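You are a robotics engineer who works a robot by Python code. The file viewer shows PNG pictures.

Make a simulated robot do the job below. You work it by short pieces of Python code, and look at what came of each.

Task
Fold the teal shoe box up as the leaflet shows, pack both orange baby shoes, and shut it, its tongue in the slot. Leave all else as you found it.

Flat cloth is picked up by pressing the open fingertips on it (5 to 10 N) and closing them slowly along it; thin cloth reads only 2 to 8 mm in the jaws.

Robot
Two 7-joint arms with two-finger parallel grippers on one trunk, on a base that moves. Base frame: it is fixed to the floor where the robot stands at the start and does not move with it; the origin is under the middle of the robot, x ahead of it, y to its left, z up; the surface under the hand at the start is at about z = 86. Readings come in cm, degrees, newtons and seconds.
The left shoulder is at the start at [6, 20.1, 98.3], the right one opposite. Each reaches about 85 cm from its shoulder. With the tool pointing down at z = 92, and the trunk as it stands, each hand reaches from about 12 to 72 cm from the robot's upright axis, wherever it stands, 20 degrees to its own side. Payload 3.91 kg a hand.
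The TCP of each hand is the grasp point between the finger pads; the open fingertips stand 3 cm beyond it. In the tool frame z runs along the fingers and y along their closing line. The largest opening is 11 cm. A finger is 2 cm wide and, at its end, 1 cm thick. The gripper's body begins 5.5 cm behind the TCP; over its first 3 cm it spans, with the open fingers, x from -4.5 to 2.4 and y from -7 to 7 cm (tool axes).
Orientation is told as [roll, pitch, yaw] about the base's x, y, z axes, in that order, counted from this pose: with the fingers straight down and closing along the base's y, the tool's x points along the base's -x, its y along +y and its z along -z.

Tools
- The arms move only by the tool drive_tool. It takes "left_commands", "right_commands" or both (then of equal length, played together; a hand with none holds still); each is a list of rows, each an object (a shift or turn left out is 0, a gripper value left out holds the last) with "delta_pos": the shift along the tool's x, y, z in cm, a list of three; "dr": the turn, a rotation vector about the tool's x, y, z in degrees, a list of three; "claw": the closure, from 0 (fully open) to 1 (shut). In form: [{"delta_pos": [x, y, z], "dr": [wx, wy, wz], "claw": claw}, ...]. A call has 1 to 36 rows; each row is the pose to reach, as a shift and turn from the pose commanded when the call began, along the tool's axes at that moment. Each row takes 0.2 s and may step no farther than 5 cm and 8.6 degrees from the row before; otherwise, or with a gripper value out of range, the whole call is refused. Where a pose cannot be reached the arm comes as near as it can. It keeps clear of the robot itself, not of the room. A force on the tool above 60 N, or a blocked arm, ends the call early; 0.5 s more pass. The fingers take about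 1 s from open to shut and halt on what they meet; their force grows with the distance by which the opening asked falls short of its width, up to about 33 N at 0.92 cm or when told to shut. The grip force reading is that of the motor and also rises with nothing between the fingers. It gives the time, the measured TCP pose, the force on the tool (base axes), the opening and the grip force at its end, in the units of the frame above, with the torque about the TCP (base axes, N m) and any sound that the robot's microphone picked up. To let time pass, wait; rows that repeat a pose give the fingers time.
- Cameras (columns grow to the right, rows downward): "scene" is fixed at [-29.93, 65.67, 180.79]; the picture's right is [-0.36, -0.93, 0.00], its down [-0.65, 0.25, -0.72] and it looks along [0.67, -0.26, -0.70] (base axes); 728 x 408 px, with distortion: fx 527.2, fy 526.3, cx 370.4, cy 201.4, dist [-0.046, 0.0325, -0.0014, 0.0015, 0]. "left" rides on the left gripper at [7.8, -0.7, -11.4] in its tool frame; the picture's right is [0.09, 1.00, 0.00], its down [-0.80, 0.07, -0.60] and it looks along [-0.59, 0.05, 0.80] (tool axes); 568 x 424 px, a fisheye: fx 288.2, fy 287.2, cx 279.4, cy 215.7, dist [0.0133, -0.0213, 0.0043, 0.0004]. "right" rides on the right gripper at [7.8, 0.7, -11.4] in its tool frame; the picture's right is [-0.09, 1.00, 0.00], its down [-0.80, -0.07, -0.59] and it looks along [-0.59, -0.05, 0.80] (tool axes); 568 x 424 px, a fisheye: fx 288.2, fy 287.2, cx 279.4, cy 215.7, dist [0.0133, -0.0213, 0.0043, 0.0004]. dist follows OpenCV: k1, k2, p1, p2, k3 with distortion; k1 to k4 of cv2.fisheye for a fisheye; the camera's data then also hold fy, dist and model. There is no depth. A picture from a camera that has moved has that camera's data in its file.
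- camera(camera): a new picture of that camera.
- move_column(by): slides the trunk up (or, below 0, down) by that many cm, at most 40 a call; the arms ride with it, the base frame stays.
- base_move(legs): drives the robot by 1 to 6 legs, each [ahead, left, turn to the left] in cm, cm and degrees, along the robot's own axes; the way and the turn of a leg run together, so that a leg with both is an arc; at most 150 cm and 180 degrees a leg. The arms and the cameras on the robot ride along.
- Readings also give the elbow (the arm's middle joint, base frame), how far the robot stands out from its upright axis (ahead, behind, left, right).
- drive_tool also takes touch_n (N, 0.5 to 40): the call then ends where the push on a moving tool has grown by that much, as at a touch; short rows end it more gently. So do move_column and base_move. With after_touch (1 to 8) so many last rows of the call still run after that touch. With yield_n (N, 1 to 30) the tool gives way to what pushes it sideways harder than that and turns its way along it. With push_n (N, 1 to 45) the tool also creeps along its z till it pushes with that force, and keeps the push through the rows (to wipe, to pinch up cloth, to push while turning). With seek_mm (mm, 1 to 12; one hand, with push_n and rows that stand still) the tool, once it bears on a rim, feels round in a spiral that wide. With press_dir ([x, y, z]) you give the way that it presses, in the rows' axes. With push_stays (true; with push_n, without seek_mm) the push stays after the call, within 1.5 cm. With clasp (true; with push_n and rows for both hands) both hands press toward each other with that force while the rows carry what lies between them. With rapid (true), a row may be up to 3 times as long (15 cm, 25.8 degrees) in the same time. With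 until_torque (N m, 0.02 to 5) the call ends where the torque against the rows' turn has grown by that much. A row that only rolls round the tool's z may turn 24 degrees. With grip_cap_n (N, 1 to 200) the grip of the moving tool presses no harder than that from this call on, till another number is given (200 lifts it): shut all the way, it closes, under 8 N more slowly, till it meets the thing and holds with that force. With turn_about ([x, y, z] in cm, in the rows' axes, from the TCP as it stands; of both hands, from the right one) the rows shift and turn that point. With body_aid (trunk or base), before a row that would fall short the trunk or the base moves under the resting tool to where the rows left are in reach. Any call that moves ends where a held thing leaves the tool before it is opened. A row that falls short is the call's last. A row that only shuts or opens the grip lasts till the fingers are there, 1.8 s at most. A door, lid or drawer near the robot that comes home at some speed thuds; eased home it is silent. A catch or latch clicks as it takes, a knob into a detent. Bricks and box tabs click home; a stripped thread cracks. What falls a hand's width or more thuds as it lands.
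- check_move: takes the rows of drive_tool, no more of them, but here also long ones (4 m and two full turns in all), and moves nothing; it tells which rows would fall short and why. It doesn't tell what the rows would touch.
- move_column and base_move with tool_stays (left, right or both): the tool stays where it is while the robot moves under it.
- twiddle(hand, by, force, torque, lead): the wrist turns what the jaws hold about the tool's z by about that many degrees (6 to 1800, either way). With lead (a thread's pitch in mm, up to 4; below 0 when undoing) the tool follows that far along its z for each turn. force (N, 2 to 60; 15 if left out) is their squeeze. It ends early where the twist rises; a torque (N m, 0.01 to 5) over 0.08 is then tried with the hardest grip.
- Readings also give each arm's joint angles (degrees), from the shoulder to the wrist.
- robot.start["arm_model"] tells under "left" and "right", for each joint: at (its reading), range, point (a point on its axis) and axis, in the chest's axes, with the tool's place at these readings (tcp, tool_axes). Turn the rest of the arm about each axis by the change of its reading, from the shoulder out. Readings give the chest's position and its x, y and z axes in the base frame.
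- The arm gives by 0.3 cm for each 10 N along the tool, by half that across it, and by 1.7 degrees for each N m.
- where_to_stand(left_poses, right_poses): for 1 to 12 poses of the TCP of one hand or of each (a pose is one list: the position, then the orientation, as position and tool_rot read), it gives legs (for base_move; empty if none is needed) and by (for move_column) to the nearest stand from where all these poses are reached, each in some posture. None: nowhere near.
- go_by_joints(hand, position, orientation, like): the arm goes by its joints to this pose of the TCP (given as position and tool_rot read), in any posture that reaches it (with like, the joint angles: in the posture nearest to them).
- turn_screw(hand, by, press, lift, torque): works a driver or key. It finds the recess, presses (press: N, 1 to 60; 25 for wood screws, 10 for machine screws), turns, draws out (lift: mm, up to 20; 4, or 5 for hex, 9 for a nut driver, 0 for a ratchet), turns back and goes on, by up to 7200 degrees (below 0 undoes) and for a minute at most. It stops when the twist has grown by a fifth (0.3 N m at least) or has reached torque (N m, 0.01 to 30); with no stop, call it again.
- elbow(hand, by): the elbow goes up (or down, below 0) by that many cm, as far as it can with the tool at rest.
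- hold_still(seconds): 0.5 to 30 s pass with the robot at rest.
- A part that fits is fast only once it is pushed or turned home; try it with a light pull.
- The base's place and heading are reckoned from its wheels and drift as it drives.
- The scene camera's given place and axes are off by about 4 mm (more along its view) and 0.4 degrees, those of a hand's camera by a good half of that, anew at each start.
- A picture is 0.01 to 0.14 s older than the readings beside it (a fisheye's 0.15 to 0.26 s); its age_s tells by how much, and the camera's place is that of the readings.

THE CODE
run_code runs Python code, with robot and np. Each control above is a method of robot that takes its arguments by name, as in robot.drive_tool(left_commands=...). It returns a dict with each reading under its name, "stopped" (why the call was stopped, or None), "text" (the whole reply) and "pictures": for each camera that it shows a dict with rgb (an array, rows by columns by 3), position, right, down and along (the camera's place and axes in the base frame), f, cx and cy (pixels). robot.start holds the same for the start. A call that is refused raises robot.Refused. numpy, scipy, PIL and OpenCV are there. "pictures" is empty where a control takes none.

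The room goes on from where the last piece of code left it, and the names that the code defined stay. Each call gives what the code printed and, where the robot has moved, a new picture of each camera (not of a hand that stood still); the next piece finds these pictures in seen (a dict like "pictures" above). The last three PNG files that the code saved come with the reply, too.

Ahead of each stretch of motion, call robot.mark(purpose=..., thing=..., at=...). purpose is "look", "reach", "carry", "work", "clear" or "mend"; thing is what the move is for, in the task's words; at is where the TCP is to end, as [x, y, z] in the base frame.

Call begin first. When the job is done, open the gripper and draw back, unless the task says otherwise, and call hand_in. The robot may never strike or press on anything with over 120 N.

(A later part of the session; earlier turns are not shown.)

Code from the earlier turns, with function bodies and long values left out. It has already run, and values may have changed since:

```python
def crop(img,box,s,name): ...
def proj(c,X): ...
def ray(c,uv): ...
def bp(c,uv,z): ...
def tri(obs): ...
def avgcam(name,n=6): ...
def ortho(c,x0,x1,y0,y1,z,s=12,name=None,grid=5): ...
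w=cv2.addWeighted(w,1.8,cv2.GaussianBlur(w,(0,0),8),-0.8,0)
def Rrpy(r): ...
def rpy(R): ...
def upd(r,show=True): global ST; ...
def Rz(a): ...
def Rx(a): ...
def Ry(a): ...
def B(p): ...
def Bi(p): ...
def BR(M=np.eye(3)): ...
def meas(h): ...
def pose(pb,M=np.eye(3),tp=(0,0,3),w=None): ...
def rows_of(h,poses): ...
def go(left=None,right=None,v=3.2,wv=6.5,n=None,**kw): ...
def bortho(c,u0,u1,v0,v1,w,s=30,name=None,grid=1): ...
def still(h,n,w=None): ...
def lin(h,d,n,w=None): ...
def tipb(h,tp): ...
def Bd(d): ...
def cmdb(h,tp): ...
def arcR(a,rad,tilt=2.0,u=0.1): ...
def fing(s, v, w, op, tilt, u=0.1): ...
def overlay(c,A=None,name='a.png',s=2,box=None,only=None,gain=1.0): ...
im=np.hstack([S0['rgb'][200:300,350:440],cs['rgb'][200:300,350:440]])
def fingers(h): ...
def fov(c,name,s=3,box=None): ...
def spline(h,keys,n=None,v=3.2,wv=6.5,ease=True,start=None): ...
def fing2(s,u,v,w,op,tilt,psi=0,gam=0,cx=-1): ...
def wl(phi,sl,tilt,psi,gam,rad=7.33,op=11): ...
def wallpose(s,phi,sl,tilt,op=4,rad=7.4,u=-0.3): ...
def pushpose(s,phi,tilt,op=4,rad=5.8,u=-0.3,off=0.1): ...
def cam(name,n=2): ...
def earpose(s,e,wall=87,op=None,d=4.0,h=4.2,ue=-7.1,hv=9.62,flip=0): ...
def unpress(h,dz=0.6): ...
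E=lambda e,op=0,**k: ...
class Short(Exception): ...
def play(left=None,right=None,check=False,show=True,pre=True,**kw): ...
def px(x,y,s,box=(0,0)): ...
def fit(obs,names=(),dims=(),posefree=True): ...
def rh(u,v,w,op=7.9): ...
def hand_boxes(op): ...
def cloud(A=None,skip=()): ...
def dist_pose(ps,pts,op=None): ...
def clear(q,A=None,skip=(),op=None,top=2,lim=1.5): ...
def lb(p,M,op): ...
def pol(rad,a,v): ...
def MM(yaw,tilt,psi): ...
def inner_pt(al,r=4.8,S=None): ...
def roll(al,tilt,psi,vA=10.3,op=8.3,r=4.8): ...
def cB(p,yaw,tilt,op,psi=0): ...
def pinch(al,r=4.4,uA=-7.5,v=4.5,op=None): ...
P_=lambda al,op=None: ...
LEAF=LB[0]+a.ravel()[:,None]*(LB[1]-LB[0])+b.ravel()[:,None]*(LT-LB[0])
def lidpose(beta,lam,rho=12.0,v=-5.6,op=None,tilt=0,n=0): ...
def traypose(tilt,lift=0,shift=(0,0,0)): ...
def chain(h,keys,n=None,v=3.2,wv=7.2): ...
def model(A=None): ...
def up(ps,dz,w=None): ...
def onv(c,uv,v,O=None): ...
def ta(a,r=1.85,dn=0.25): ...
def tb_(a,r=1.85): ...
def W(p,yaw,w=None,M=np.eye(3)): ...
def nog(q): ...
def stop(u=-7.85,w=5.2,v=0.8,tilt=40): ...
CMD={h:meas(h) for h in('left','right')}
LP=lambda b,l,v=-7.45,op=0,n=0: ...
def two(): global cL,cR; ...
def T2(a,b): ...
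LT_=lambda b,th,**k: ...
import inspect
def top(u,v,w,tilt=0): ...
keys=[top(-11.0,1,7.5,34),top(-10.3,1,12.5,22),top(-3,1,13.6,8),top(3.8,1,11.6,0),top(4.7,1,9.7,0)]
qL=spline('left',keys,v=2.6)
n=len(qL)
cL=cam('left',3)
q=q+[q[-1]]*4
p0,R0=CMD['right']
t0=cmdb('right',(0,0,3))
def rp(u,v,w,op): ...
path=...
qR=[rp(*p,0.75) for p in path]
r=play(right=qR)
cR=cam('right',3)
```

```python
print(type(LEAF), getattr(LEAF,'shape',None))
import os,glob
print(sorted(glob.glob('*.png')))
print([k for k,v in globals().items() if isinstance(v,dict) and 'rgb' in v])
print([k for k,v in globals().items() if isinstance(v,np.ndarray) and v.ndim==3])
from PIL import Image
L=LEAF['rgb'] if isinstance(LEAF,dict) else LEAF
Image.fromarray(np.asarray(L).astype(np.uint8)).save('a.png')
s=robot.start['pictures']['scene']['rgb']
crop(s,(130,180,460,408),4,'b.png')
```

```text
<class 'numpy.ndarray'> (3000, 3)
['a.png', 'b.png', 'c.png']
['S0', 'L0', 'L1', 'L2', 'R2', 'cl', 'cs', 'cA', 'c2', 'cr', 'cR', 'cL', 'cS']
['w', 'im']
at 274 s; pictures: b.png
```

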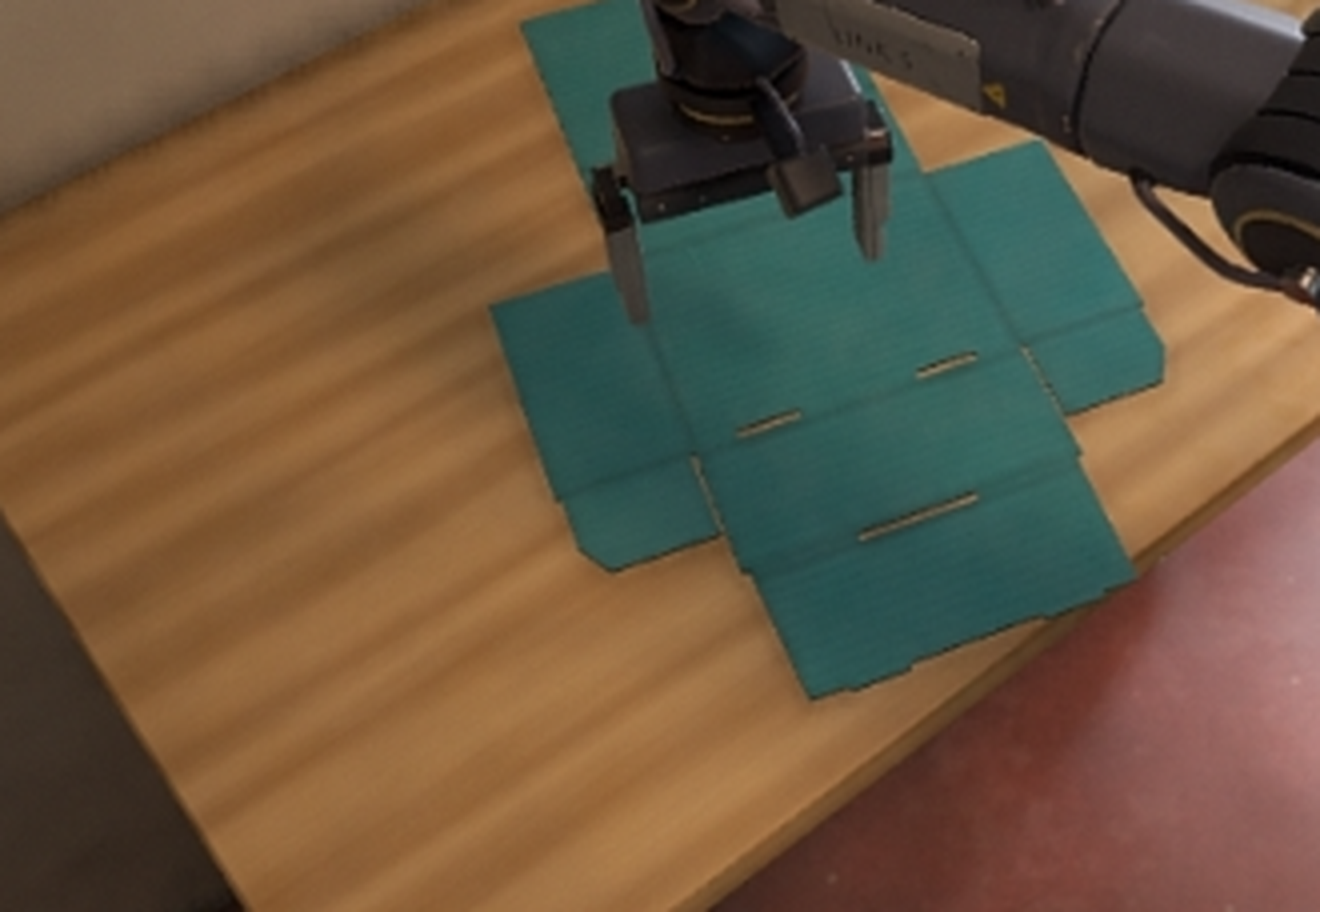

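```python
print(w.shape, im.shape)
Image.fromarray(np.asarray(w).clip(0,255).astype(np.uint8)).save('a.png')
cR=cam('right',10); cS=cam('scene',8)
crop((cR['rgb']*1.8).clip(0,255).astype(np.uint8),(235,72,295,122),18,'b.png')
crop((cS['rgb']*1.6).clip(0,255).astype(np.uint8),(250,265,360,365),10,'c.png')
```

```text
(1000, 1200, 3) (100, 180, 3)
at 274 s; pictures: a.png, b.png, c.png
```

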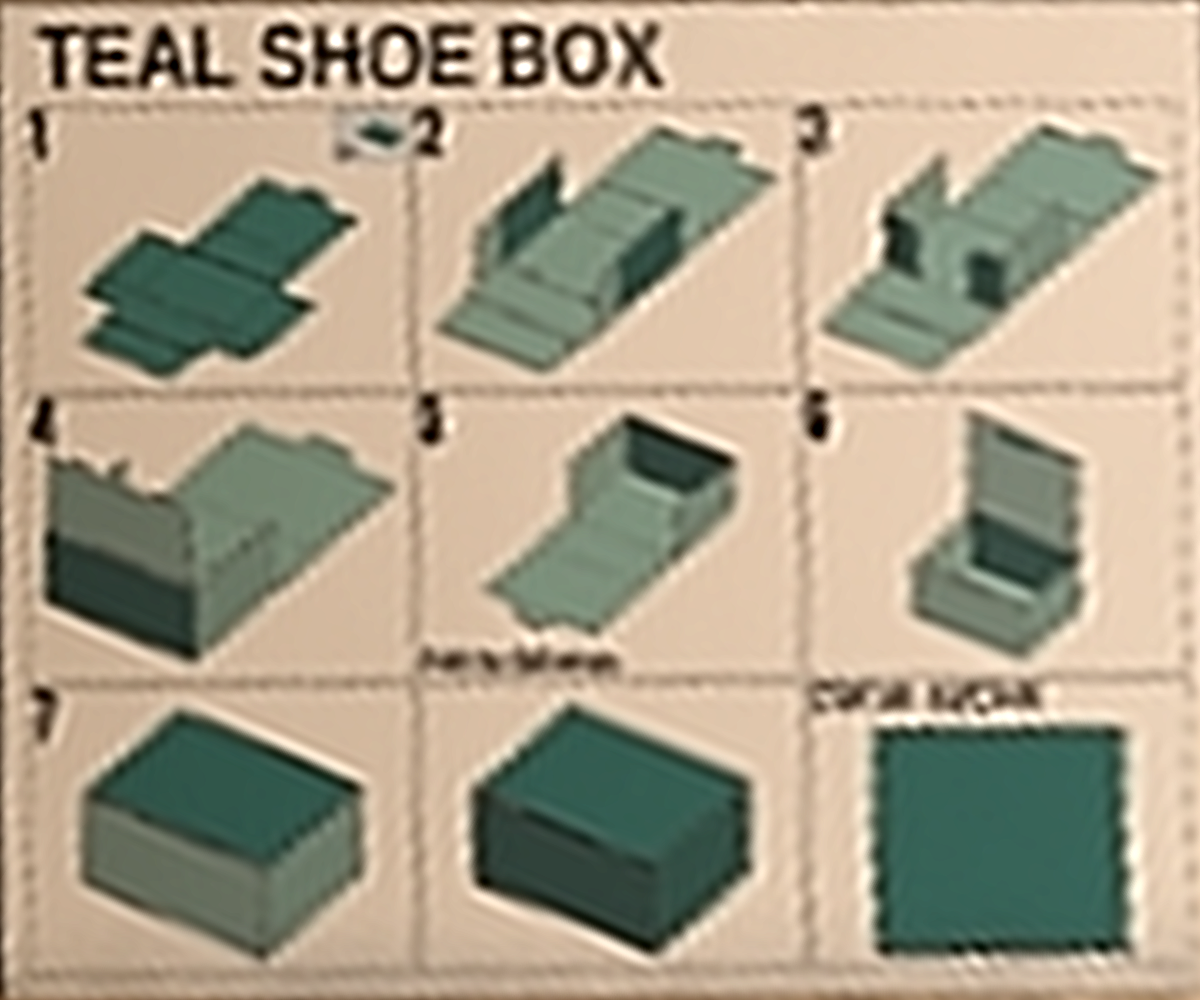

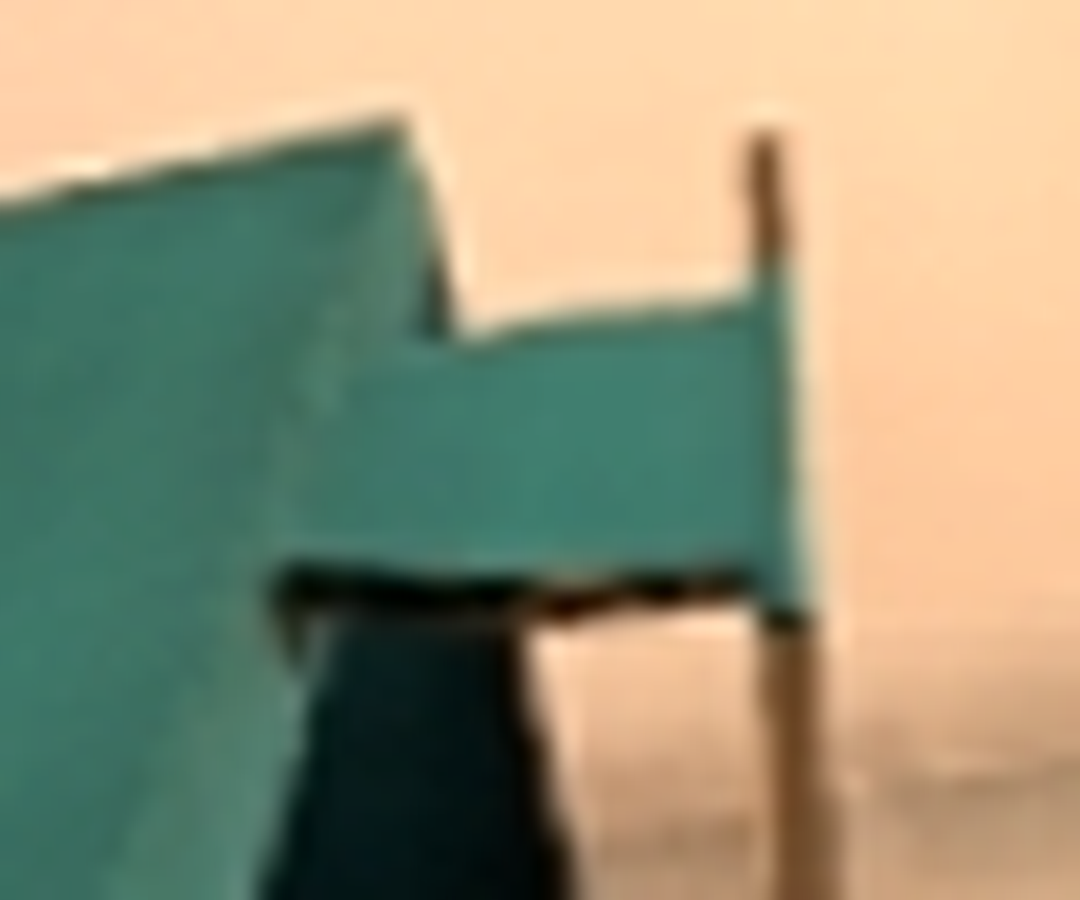

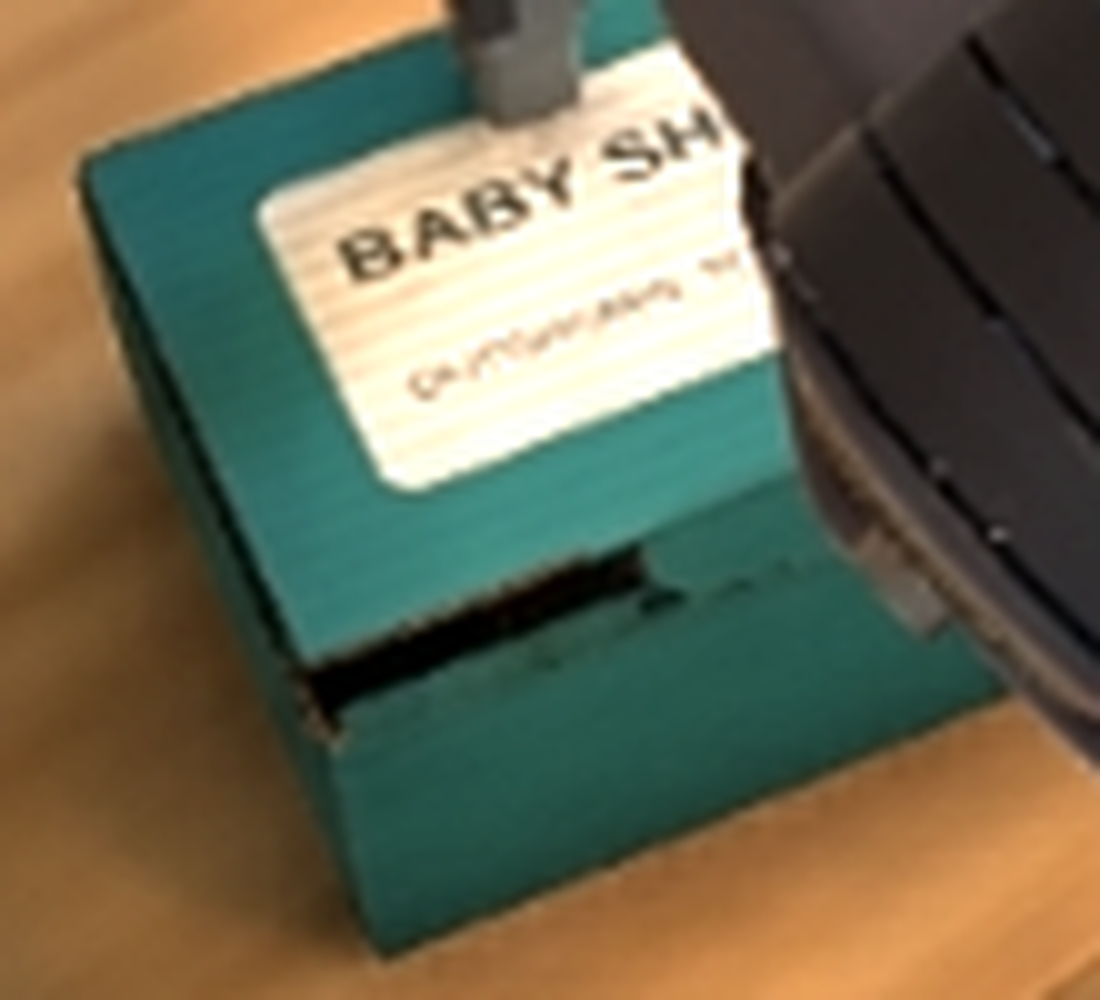

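```python
def rt(u,v,w,a=60,op=0.0,pit=0): return pose((u,v,w),Ry(pit)@Rx(a),tp=(0,-1.0,3),w=op)
print(cmdb('right',(0,-1,3)))
keys=[rt(-5.9,-11.4,11.6,80,0.4,3),rt(-6.3,-7.5,12.6,68,0,1),rt(-6.6,-3.4,11.9,60),rt(-6.6,-3.0,11.1,60)]
qR=spline('right',keys,v=2.2,wv=5)
for q in qR: print(Bi(q[0]+q[1]@np.array([0,-1.2,3])),Bi(q[0]+q[1]@np.array([0,-2,0])),Bi(q[0]+q[1]@np.array([0,-7,-5.5])),Bi(q[0]+q[1]@np.array([-4.5,7,-5.5])))
play(right=qR+[rt(-6.65,-3,8.2)],check=True)
```

```text
[ -5.79 -11.6    8.7 ]
[ -5.81 -11.62   9.14] [ -5.89 -14.64   8.42] [ -6.33 -20.27   3.59] [ -0.71 -19.93  17.17]
[ -5.85 -11.59  10.39] [ -5.9  -14.65   9.88] [ -6.22 -20.59   5.42] [ -0.78 -19.3   19.03]
[ -5.9  -11.47  11.28] [ -5.92 -14.56  10.97] [ -6.14 -20.79   6.93] [ -0.89 -18.55  20.48]
[ -5.98 -10.94  11.83] [ -5.98 -14.04  11.73] [ -6.13 -20.54   8.12] [ -1.06 -17.34  21.55]
[-6.12 -9.6  12.26] [ -6.11 -12.7   12.38] [ -6.2  -19.43   9.23] [ -1.3  -15.3   22.46]
[-6.27 -8.   12.44] [ -6.26 -11.09  12.76] [ -6.31 -18.02  10.06] [ -1.55 -13.01  23.04]
[-6.4  -6.43 12.28] [-6.4  -9.49 12.81] [ -6.42 -16.58  10.58] [ -1.78 -10.71  23.24]
[-6.54 -4.66 12.  ] [-6.54 -7.68 12.74] [ -6.55 -14.9   10.98] [-2.01 -8.2  23.26]
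[-6.6  -3.55 11.74] [-6.6  -6.55 12.55] [ -6.6  -13.82  10.97] [-2.1  -6.82 23.1 ]
[-6.6  -3.18 11.16] [-6.6  -6.18 11.96] [ -6.6  -13.44  10.38] [-2.1  -6.44 22.51]
[-6.6  -3.1  10.93] [-6.6  -6.1  11.73] [ -6.6  -13.36  10.15] [-2.1  -6.36 22.28]
every row is in reach
at 274 s; pictures: scene
```

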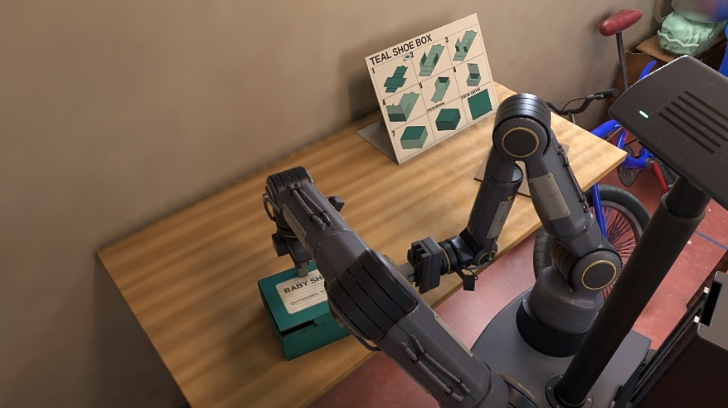

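```python
robot.mark(purpose="reach",thing="shoe box lid",at=list(map(float,keys[-1][0])))
r=play(right=qR)
tg=rt(-6.65,-3,8.1)
robot.mark(purpose="work",thing="press the lid's tongue into the slot",at=list(map(float,tg[0])))
q=lin('right',tg[0]-CMD['right'][0],11); q=q+[q[-1]]*2
r=play(right=q,touch_n=22)
print([l for l in r['text'].split('\n') if 'heard' in l or 'pressing' in l], tipb('right',(0,-1,3)))
cR=cam('right',3)
crop((cR['rgb']*1.4).clip(0,255).astype(np.uint8),(110,40,340,240),5,'a.png')
```

```text
left p [37.3, 55.14, 97.78] rot [0.0, 0.0, 96.4] F [2.7, -1.2, 13.7] M [-0.04, 0.1, 0.05] w 0.5 0.1
right p [26.93, 47.91, 99.64] rot [60.2, 0.0, 6.5] F [-0.3, 0.3, 0.2] M [0.05, 0.0, -0.02] w 0.0 0.2
t 276.3 stopped: None ["right joints allow a turn about the tool's z of: [270.0, -140.0]"]
right box tip [-6.55 -2.41 12.15] err [0.04 0.09 0.17]
left p [37.32, 55.14, 97.78] rot [0.0, -0.1, 96.4] F [2.2, 0.8, 13.7] M [-0.02, 0.08, 0.0] w 0.5 0.2
right p [26.99, 47.75, 98.72] rot [61.7, 0.2, 6.5] F [0.6, -3.3, 7.4] M [0.11, 0.05, 0.02] w 0.0 0.1
t 278.7 stopped: stopped in row 10 (right hand): the force on the tool changed by as much as was asked; the commanded pose now lies on the row's line, as far along as the tool got ["right joints allow a turn about the tool's z of: [270.0, -140.0]", "stopped in row 10 (right hand): the force on the tool changed by as much as was asked; the commanded pose now lies on the row's line, as far along as the tool got"]
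right box tip [-6.51 -2.53 11.3 ] err [ 0.15 -0.06  2.25]
['left_still pressing with: 15'] [-6.52 -3.01 10.42]
at 279 s; pictures: scene, right, a.png
```

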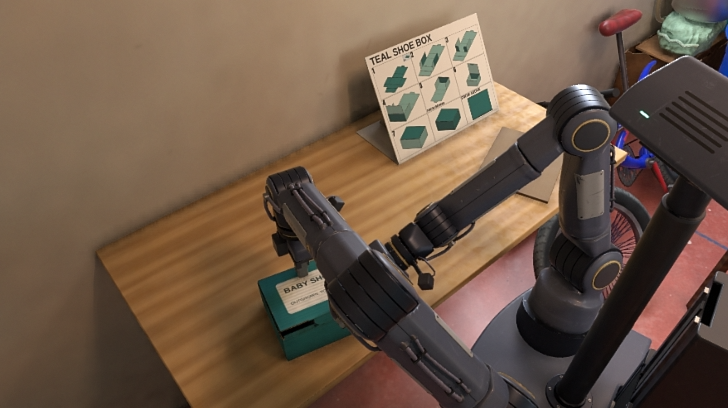

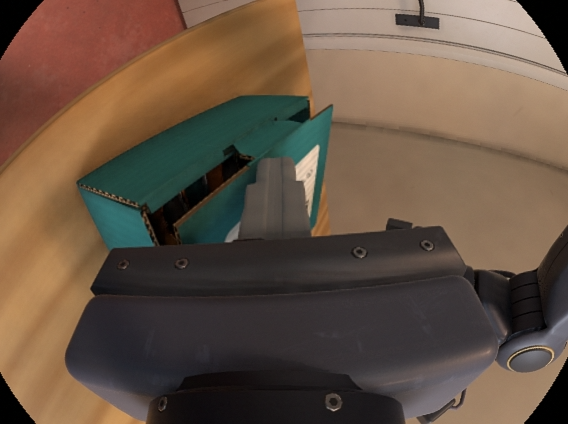

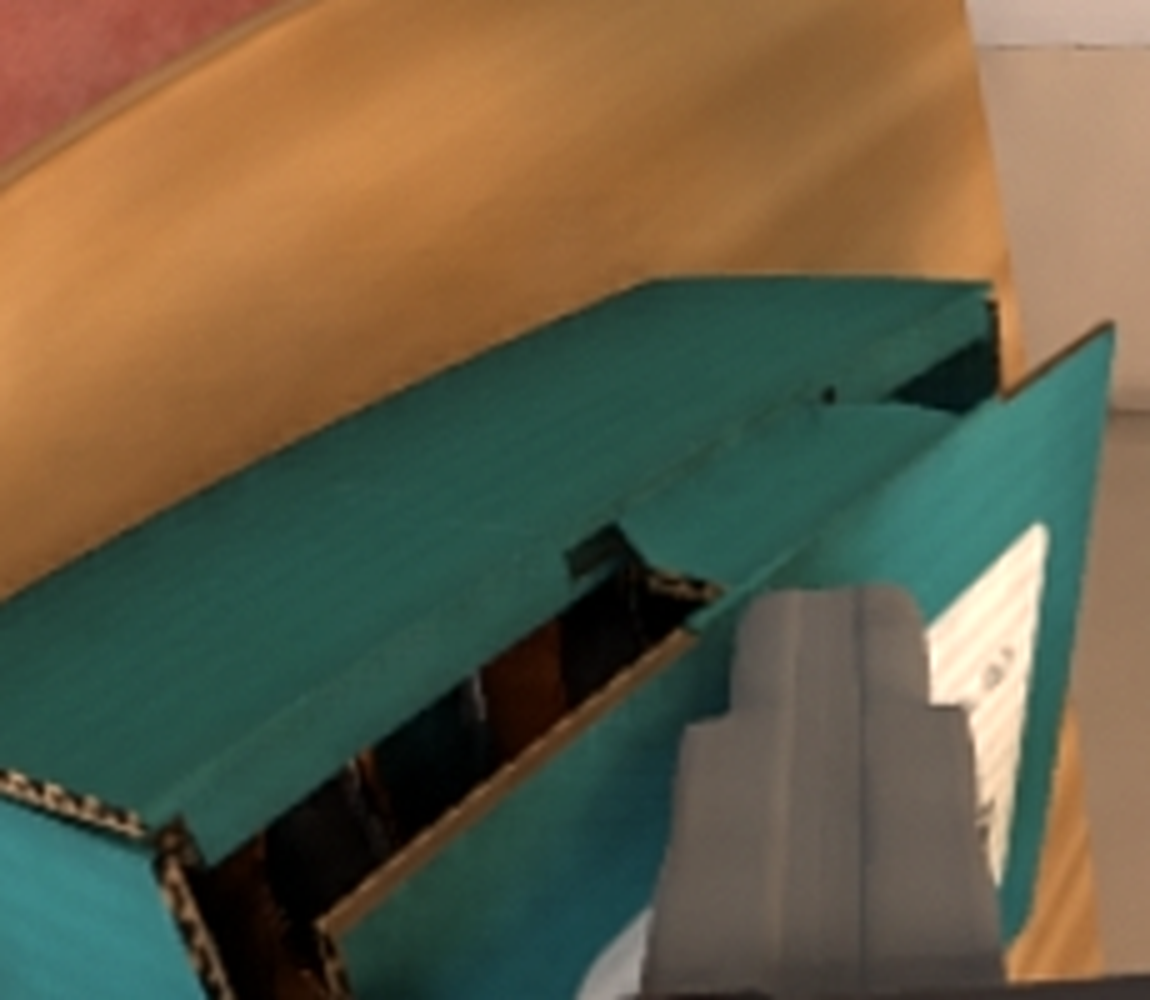

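```python
cR=cam('right',16)
g=(255*((cR['rgb']/255.)**0.6)*1.3).clip(0,255).astype(np.uint8)
crop(g,(212,132,262,172),24,'a.png')
crop(g,(255,100,315,140),20,'b.png')
crop(g,(120,120,280,250),7,'c.png')
print(Bi(np.array(cR['position'])))
```

```text
[-14.24 -15.12  19.  ]
at 279 s; pictures: a.png, b.png, c.png
```

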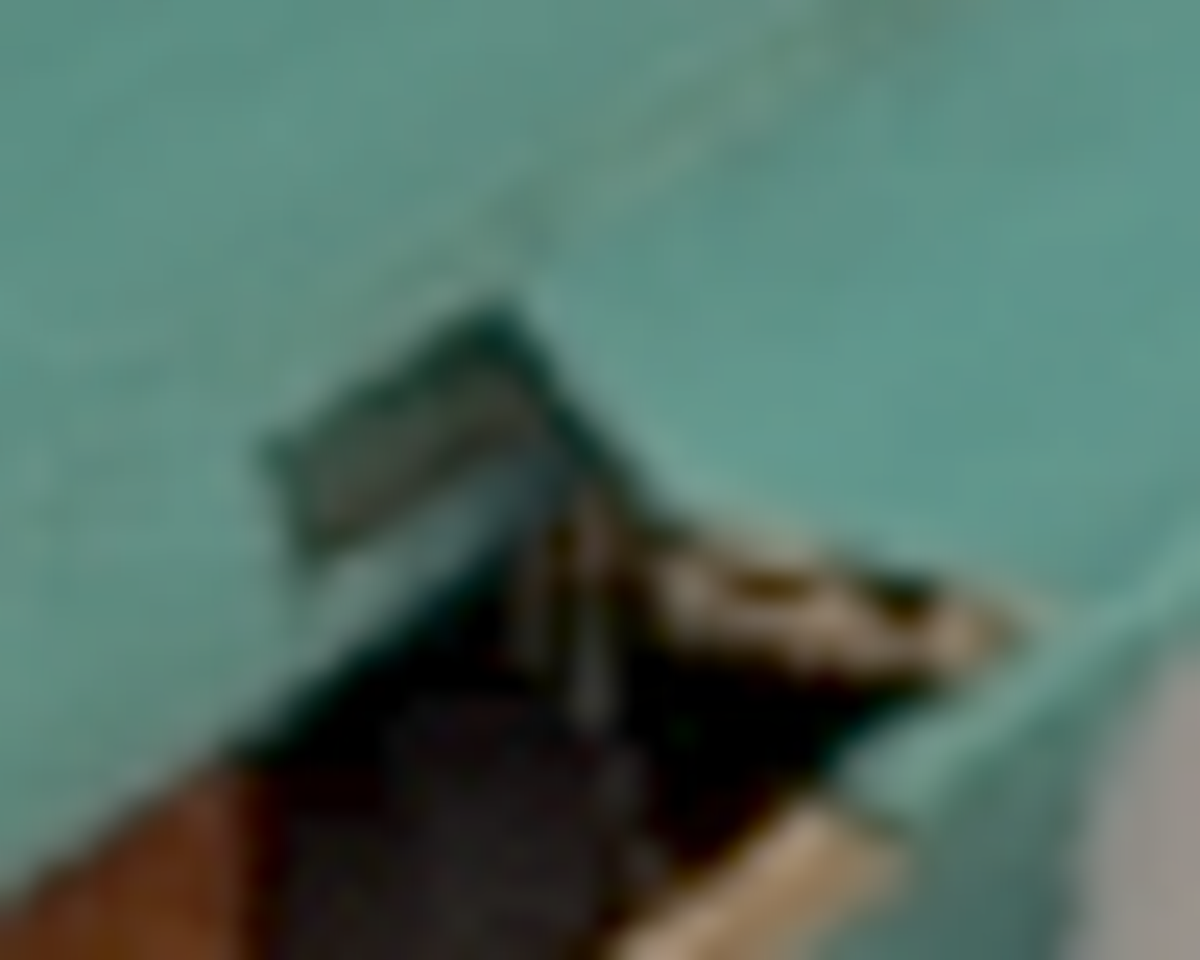

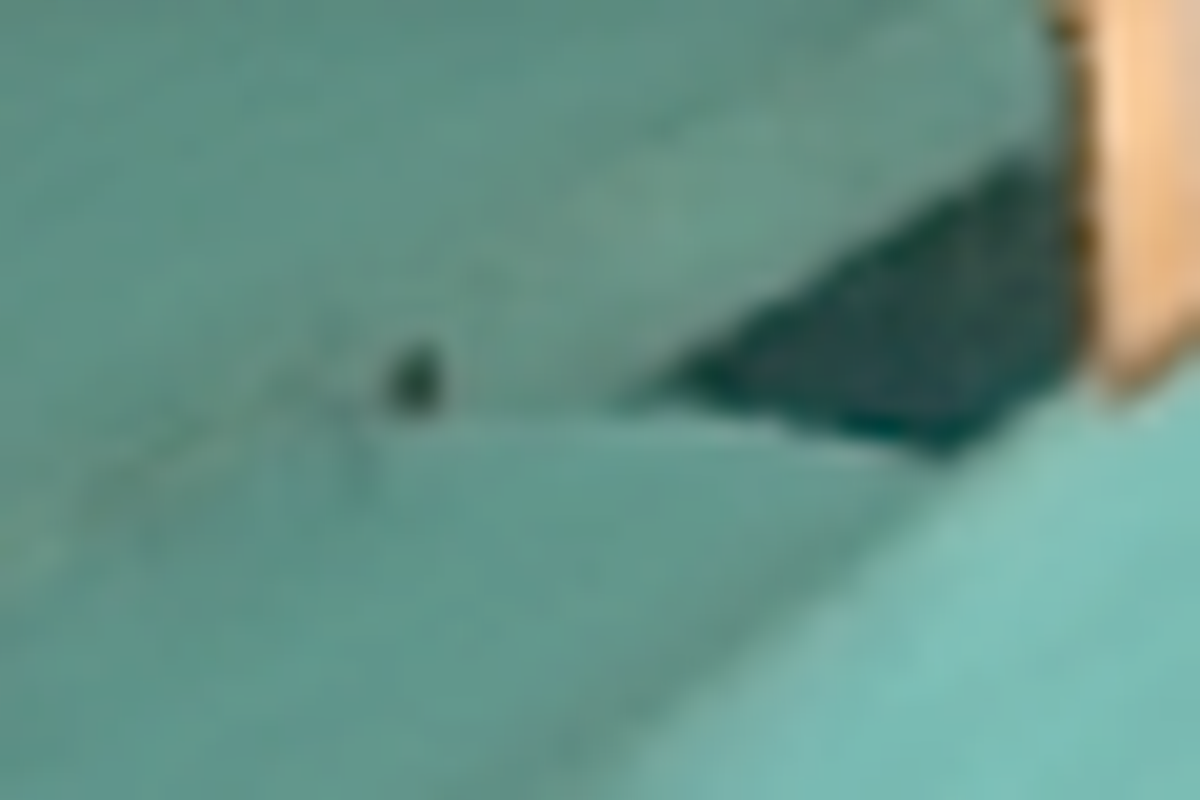

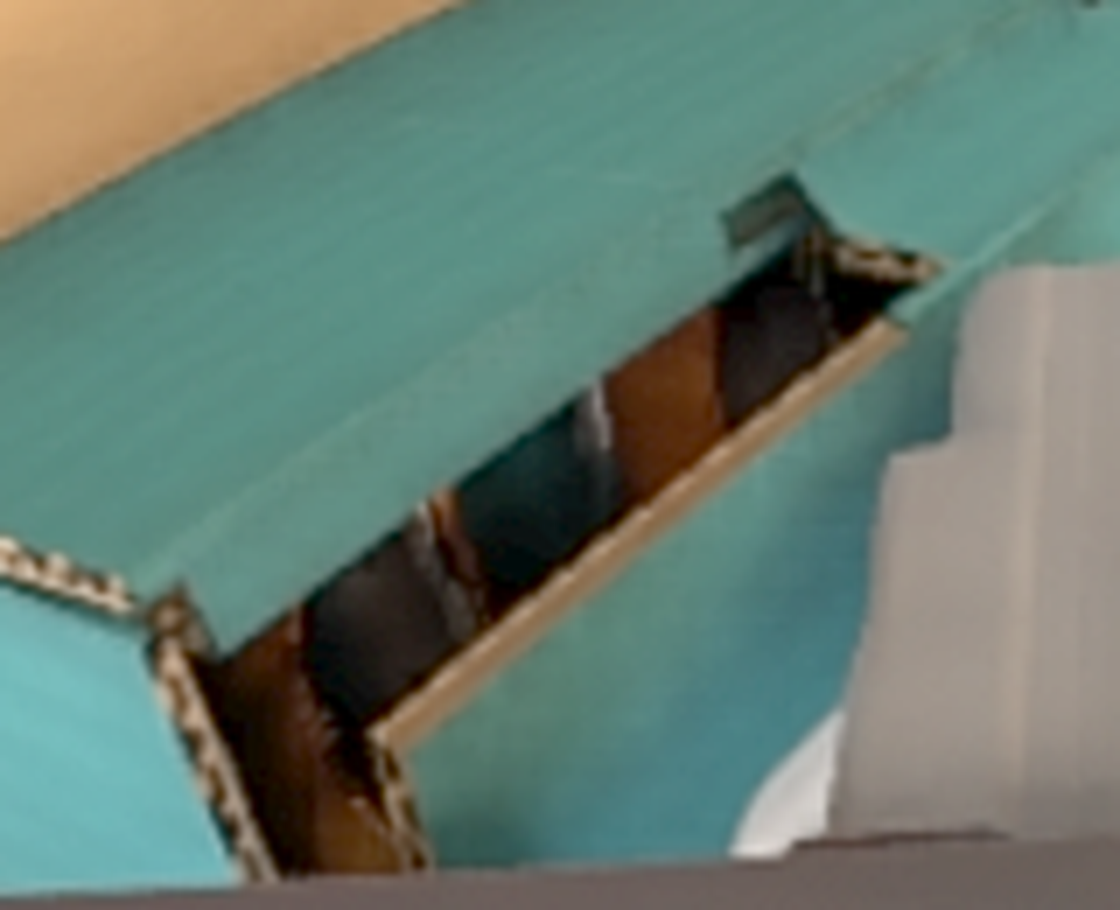

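```python
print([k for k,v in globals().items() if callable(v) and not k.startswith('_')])
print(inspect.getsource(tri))
def nd(u,v,w): return pose((u,v,w),Rz(-12)@Ry(-25)@Rx(60),tp=(-1,-1,3),w=0)
CMD['right']=meas('right')
print(cmdb('right',(-1,-1,3)))
k1=pose((-6.6,-2.6,11.5),Rz(-3)@Ry(-6)@Rx(60),tp=(-1,-1,3),w=0)
k2=pose((-8.9,-1.6,11.2),Rz(-8)@Ry(-17)@Rx(60),tp=(-1,-1,3),w=0)
keys=[k1,k2,nd(-9.0,-1.1,9.3),nd(-8.6,-1.0,8.9)]
qR=spline('right',keys,v=2.0,wv=5.5)
for q in qR: print(*[Bi(q[0]+q[1]@np.array(t)) for t in ([-1,-1,3],[1,-1,3],[-1.2,-1.6,0.9],[-1.3,-2.2,-3],[-4.5,-7,-5.5])])
play(right=qR,check=True)
```

```text
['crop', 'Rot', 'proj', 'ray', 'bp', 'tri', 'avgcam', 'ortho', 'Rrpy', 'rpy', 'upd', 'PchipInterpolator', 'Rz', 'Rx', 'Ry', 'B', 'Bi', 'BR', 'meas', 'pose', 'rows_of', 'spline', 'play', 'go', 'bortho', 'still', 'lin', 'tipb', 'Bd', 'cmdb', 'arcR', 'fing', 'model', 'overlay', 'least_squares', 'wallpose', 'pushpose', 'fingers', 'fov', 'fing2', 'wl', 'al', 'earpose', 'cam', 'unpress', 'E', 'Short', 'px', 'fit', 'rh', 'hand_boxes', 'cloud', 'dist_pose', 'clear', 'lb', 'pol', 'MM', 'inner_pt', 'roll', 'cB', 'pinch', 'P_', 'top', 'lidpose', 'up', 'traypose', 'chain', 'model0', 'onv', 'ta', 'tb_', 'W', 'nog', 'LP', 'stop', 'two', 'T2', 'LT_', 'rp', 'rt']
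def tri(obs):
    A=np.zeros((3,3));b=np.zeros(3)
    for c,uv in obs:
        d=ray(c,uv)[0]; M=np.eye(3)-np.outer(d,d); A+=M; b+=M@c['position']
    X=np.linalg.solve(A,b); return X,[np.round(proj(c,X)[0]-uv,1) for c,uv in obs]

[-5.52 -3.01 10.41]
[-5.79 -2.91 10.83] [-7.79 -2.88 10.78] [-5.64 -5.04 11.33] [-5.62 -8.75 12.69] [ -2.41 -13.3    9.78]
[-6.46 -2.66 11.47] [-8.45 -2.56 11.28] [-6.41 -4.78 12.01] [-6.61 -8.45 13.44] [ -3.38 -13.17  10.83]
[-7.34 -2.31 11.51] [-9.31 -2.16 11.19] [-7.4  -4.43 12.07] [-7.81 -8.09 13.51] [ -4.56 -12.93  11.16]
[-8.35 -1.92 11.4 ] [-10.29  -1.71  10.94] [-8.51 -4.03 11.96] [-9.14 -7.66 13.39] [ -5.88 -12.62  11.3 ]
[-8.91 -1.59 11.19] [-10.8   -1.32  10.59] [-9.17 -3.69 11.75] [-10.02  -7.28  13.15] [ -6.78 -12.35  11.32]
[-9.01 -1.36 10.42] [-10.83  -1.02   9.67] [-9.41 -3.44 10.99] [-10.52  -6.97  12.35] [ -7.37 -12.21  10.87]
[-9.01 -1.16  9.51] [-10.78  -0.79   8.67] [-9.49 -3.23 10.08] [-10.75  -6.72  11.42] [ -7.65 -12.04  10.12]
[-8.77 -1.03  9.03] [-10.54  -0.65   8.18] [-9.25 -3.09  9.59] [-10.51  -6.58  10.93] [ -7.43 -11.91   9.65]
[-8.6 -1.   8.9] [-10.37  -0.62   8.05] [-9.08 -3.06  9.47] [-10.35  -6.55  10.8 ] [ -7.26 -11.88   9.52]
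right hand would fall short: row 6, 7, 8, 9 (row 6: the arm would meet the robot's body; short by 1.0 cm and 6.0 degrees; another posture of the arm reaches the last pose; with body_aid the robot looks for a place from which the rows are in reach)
at 279 s; pictures: scene
```

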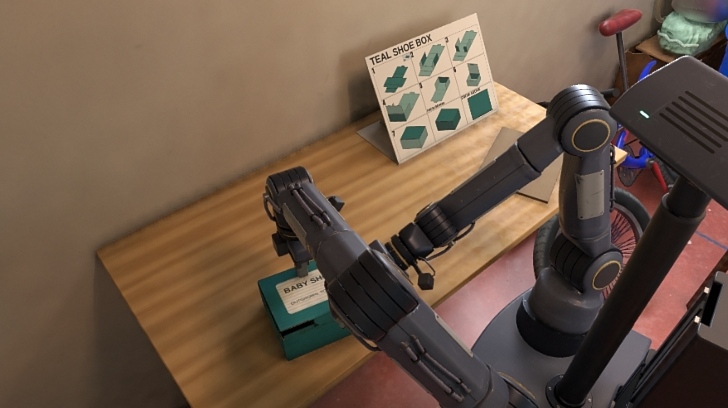

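```python
for pp in [(212+255/24,132+440/24),(212+520/24,132+280/24),(255+420/20,100+350/20)]:
    uv=(pp[0]-0.5,pp[1]-0.5); d=ray(cR,uv)[0]; c=np.array(cR['position']); print(Bi(c+d*((94.3-c[2])/d[2])))
for yw,rl,a in [(-6,-22,58),(-3,-22,55),(0,-25,55),(0,-20,52),(0,-25,60),(4,-25,52)]:
    M=lambda s: Rz(yw*s)@Ry(rl*s)@Rx(61+(a-61)*s)
    N=lambda u,v,w,s=1: pose((u,v,w),M(s),tp=(-1,-1,3),w=0)
    keys=[N(-6.6,-2.4,11.5,.25),N(-8.9,-1.0,11.2,.7),N(-9.0,-0.2,9.3),N(-8.6,0,8.9)]
    qR=spline('right',keys,v=2.0,wv=5.5); q=qR[-1]
    print(yw,rl,a,*[Bi(q[0]+q[1]@np.array(t)) for t in ([-1,1,3],[-1.1,-1.5,0.9],[-1.1,-2.0,-3],[-4.5,-7,-5.5],[-4.5,7,-5.5])])
    play(right=qR,check=True)
```

```text
[-8.09 -3.46  8.3 ]
[-8.06 -2.37  8.3 ]
[-8.07  2.94  8.3 ]
-6 -22 58 [-9.12  1.12 10.47] [-8.98 -2.02  9.58] [-9.96 -5.51 11.1 ] [ -6.24 -10.69   9.67] [-9.89 -2.85 20.68]
right hand would fall short: row 7, 8, 9 (row 7: the arm would meet the robot's body; short by 1.1 cm and 2.0 degrees; another posture of the arm reaches the last pose; with body_aid the robot looks for a place from which the rows are in reach)
-3 -22 55 [-9.15  1.18 10.42] [-8.91 -1.99  9.67] [-9.78 -5.43 11.37] [ -5.89 -10.56  10.17] [-9.76 -2.32 20.81]
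every row is in reach
0 -25 55 [-9.29  1.15 10.38] [-8.85 -2.01  9.66] [-9.62 -5.49 11.32] [ -5.41 -10.4   10.34] [-10.26  -2.37  20.74]
every row is in reach
0 -20 52 [-9.14  1.23 10.38] [-8.81 -1.96  9.78] [-9.5  -5.34 11.66] [ -5.48 -10.39  10.57] [-9.26 -1.77 20.94]
every row is in reach
0 -25 60 [-9.33  1.   10.47] [-8.77 -2.07  9.5 ] [-9.41 -5.7  10.88] [ -5.03 -10.36   9.52] [-10.15  -3.36  20.51]
every row is in reach
4 -25 52 [-9.35  1.18 10.33] [-8.75 -1.98  9.76] [-9.36 -5.41 11.58] [ -4.92 -10.16  10.84] [-10.18  -1.89  20.84]
every row is in reach
at 279 s; pictures: scene
```

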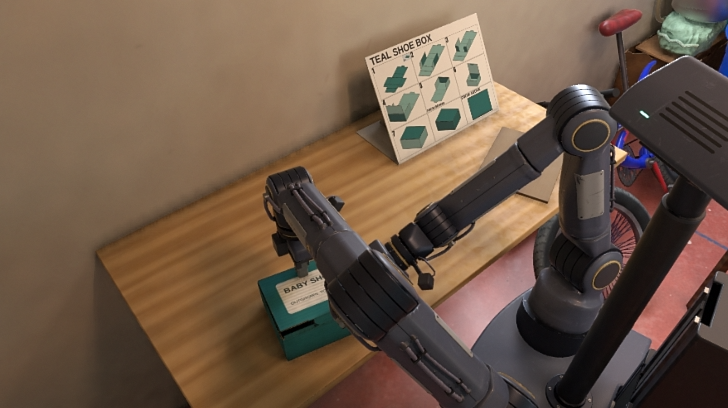

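```python
yw,rl,a=-2,-22,53
M=lambda s: Rz(yw*s)@Ry(rl*s)@Rx(61+(a-61)*s)
N=lambda u,v,w,s=1: pose((u,v,w),M(s),tp=(-1,-1,3),w=0)
keys=[N(-6.4,-2.7,11.6,.25),N(-8.9,-1.9,11.3,.7),N(-9.1,-1.4,9.4),N(-8.7,-1.3,9.0)]
qR=spline('right',keys,v=2.0,wv=5.5); qR=qR+[qR[-1]]
robot.mark(purpose="mend",thing="lid's tongue caught in the slot",at=list(map(float,keys[-1][0])))
r=play(right=qR)
print(tipb('right',(-1,-1,3)),[l for l in r['text'].split('\n') if 'heard' in l or 'pressing' in l])
cR=cam('right',6)
crop((cR['rgb']*1.6).clip(0,255).astype(np.uint8),(190,90,350,230),7,'a.png')
```

```text
left p [37.3, 55.15, 97.78] rot [0.0, 0.1, 96.4] F [1.6, -1.5, 13.7] M [-0.07, 0.1, 0.04] w 0.51 0.0
right p [22.62, 49.49, 96.6] rot [51.5, -22.4, 5.0] F [0.3, 0.5, 1.0] M [0.01, -0.02, 0.05] w 0.0 0.0
t 281.0 stopped: None ["right joints allow a turn about the tool's z of: [260.0, 0.0]"]
right box tip [-9.88 -0.63  8.87] err [ 0.    0.07 -0.44]
[-8.68 -1.28  8.53] ['left_still pressing with: 15']
at 281 s; pictures: scene, right, a.png
```

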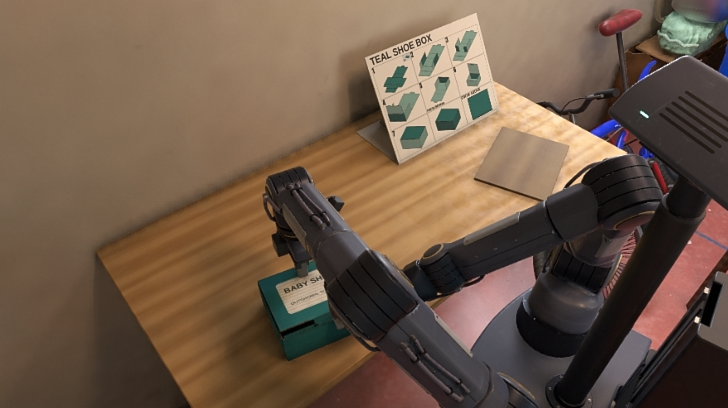

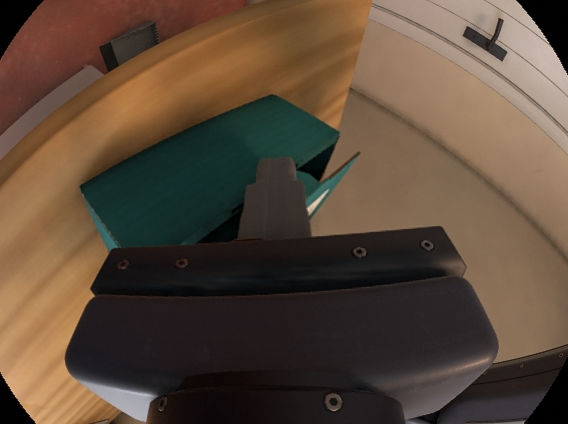

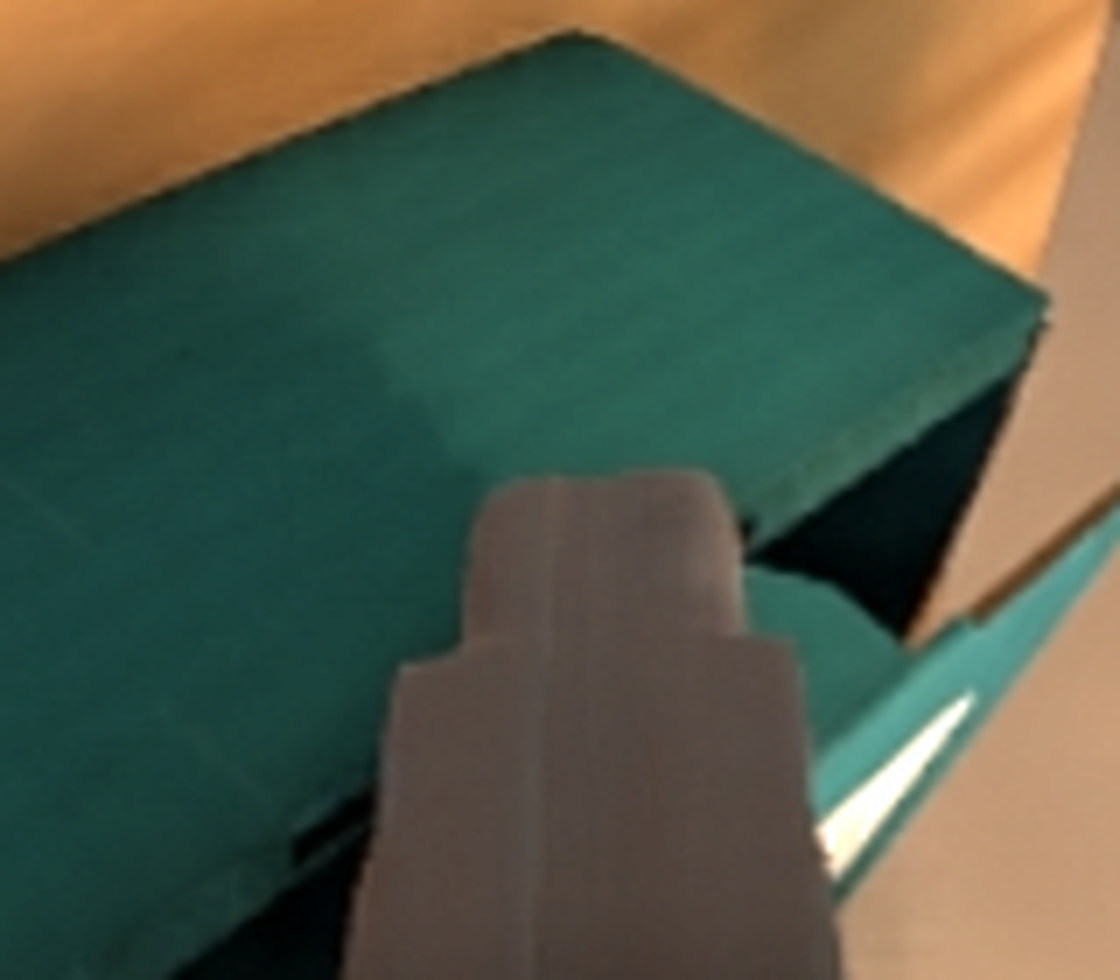

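```python
r=play(left=still('left',3),push_n=24,push_stays=True)
CMD['right']=meas('right'); p0,R0=CMD['right']; t0=cmdb('right',(-1,-1,3)); print(t0)
path=[(-8.6,8.85),(-8.35,9.0),(-8.15,9.0),(-8.05,9.0),(-7.95,9.0),(-7.85,9.0),(-7.75,8.98),(-7.65,8.96),(-7.55,8.94),(-7.45,8.92),(-7.45,8.92),(-7.45,8.92)]
qR=[(p0+Bd((u-t0[0],0,w_-t0[2])),R0,None) for u,w_ in path]
robot.mark(purpose="mend",thing="nudge the lid's tongue into the slot",at=list(map(float,qR[-1][0])))
r=play(right=qR,touch_n=6)
print(tipb('right',(-1,-1,3)),[l for l in r['text'].split('\n') if 'heard' in l or 'pressing' in l or 'mean' in l])
cR=cam('right',6)
crop((cR['rgb']*1.6).clip(0,255).astype(np.uint8),(190,90,350,230),7,'a.png')
```

```text
left p [37.31, 55.15, 97.75] rot [-0.2, 0.0, 96.4] F [1.2, -0.7, 24.9] M [0.0, 0.19, 0.02] w 0.51 0.0
right p [22.64, 49.54, 96.47] rot [51.5, -22.4, 5.0] F [0.6, -0.4, -0.7] M [0.0, 0.0, -0.01] w 0.0 0.0
t 281.9 stopped: None ["left joints allow a turn about the tool's z of: [280.0, -90.0]"]
left box tip [4.59 1.02 8.75] err [ 0.    0.   -0.03]
[-8.65 -1.23  8.4 ]
left p [37.3, 55.15, 97.75] rot [-0.2, 0.0, 96.4] F [2.6, -1.4, 24.8] M [-0.05, 0.15, -0.01] w 0.48 0.1
right p [23.74, 49.64, 97.21] rot [51.5, -22.3, 5.3] F [-2.8, 0.5, -2.2] M [-0.03, 0.06, 0.04] w 0.0 0.0
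t 284.5 stopped: None ["right joints allow a turn about the tool's z of: [260.0, -20.0]"]
right box tip [-8.77 -0.6   9.48] err [-0.09 -0.03  0.22]
[-7.56 -1.25  9.14] ['left_mean force: [3.0, -0.59, 24.32]', 'left_still pressing with: 24', 'right_mean force: [-3.01, 0.15, -1.63]']
at 285 s; pictures: scene, right, a.png
```

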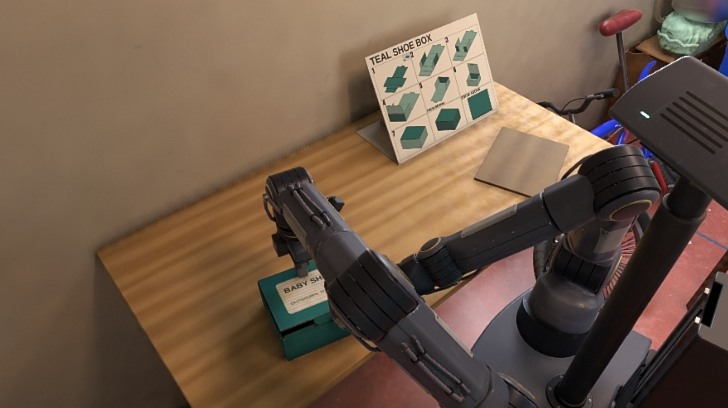

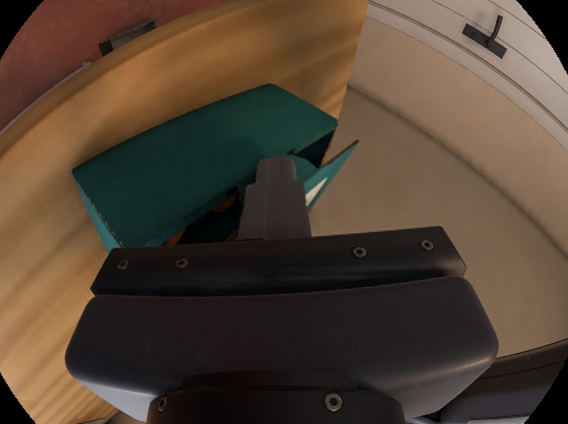

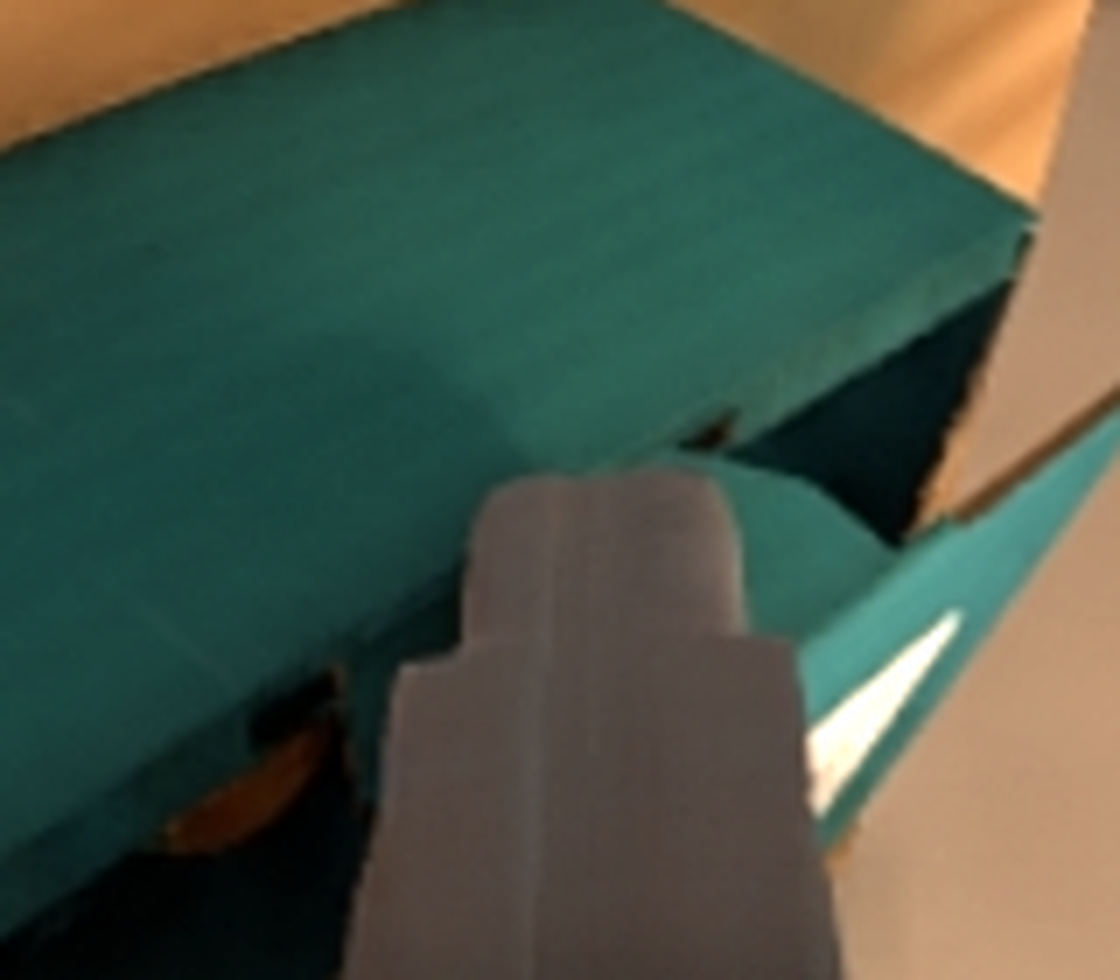

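```python
cR0=cR
q=lin('right',Bd((0.3,0,-0.08)),4); q=q+[q[-1]]*3
r=play(right=q)
print(tipb('right',(-1,-1,3)),[l for l in r['text'].split('\n') if 'heard' in l or 'pressing' in l or 'mean' in l])
cR=cam('right',8)
gam=lambda c:(255*((c['rgb']/255.)**0.7)*1.5).clip(0,255).astype(np.uint8)
crop(gam(cR0),(205,130,335,220),9,'a.png')
crop(gam(cR),(205,130,335,220),9,'b.png')
```

```text
left p [37.35, 55.15, 97.75] rot [-0.5, -0.2, 96.4] F [4.0, 1.1, 23.8] M [0.01, 0.11, -0.01] w 0.48 0.0
right p [23.87, 49.58, 97.18] rot [51.5, -22.2, 5.4] F [-5.1, -3.1, 0.6] M [-0.06, 0.09, 0.04] w 0.0 0.2
t 286.0 stopped: None ["right joints allow a turn about the tool's z of: [260.0, -20.0]"]
right box tip [-8.65 -0.67  9.45] err [-0.26 -0.13  0.27]
[-7.44 -1.32  9.1 ] ['left_mean force: [4.54, 0.14, 23.55]', 'left_still pressing with: 24', 'right_mean force: [-5.83, -3.38, 1.45]']
at 286 s; pictures: scene, a.png, b.png
```

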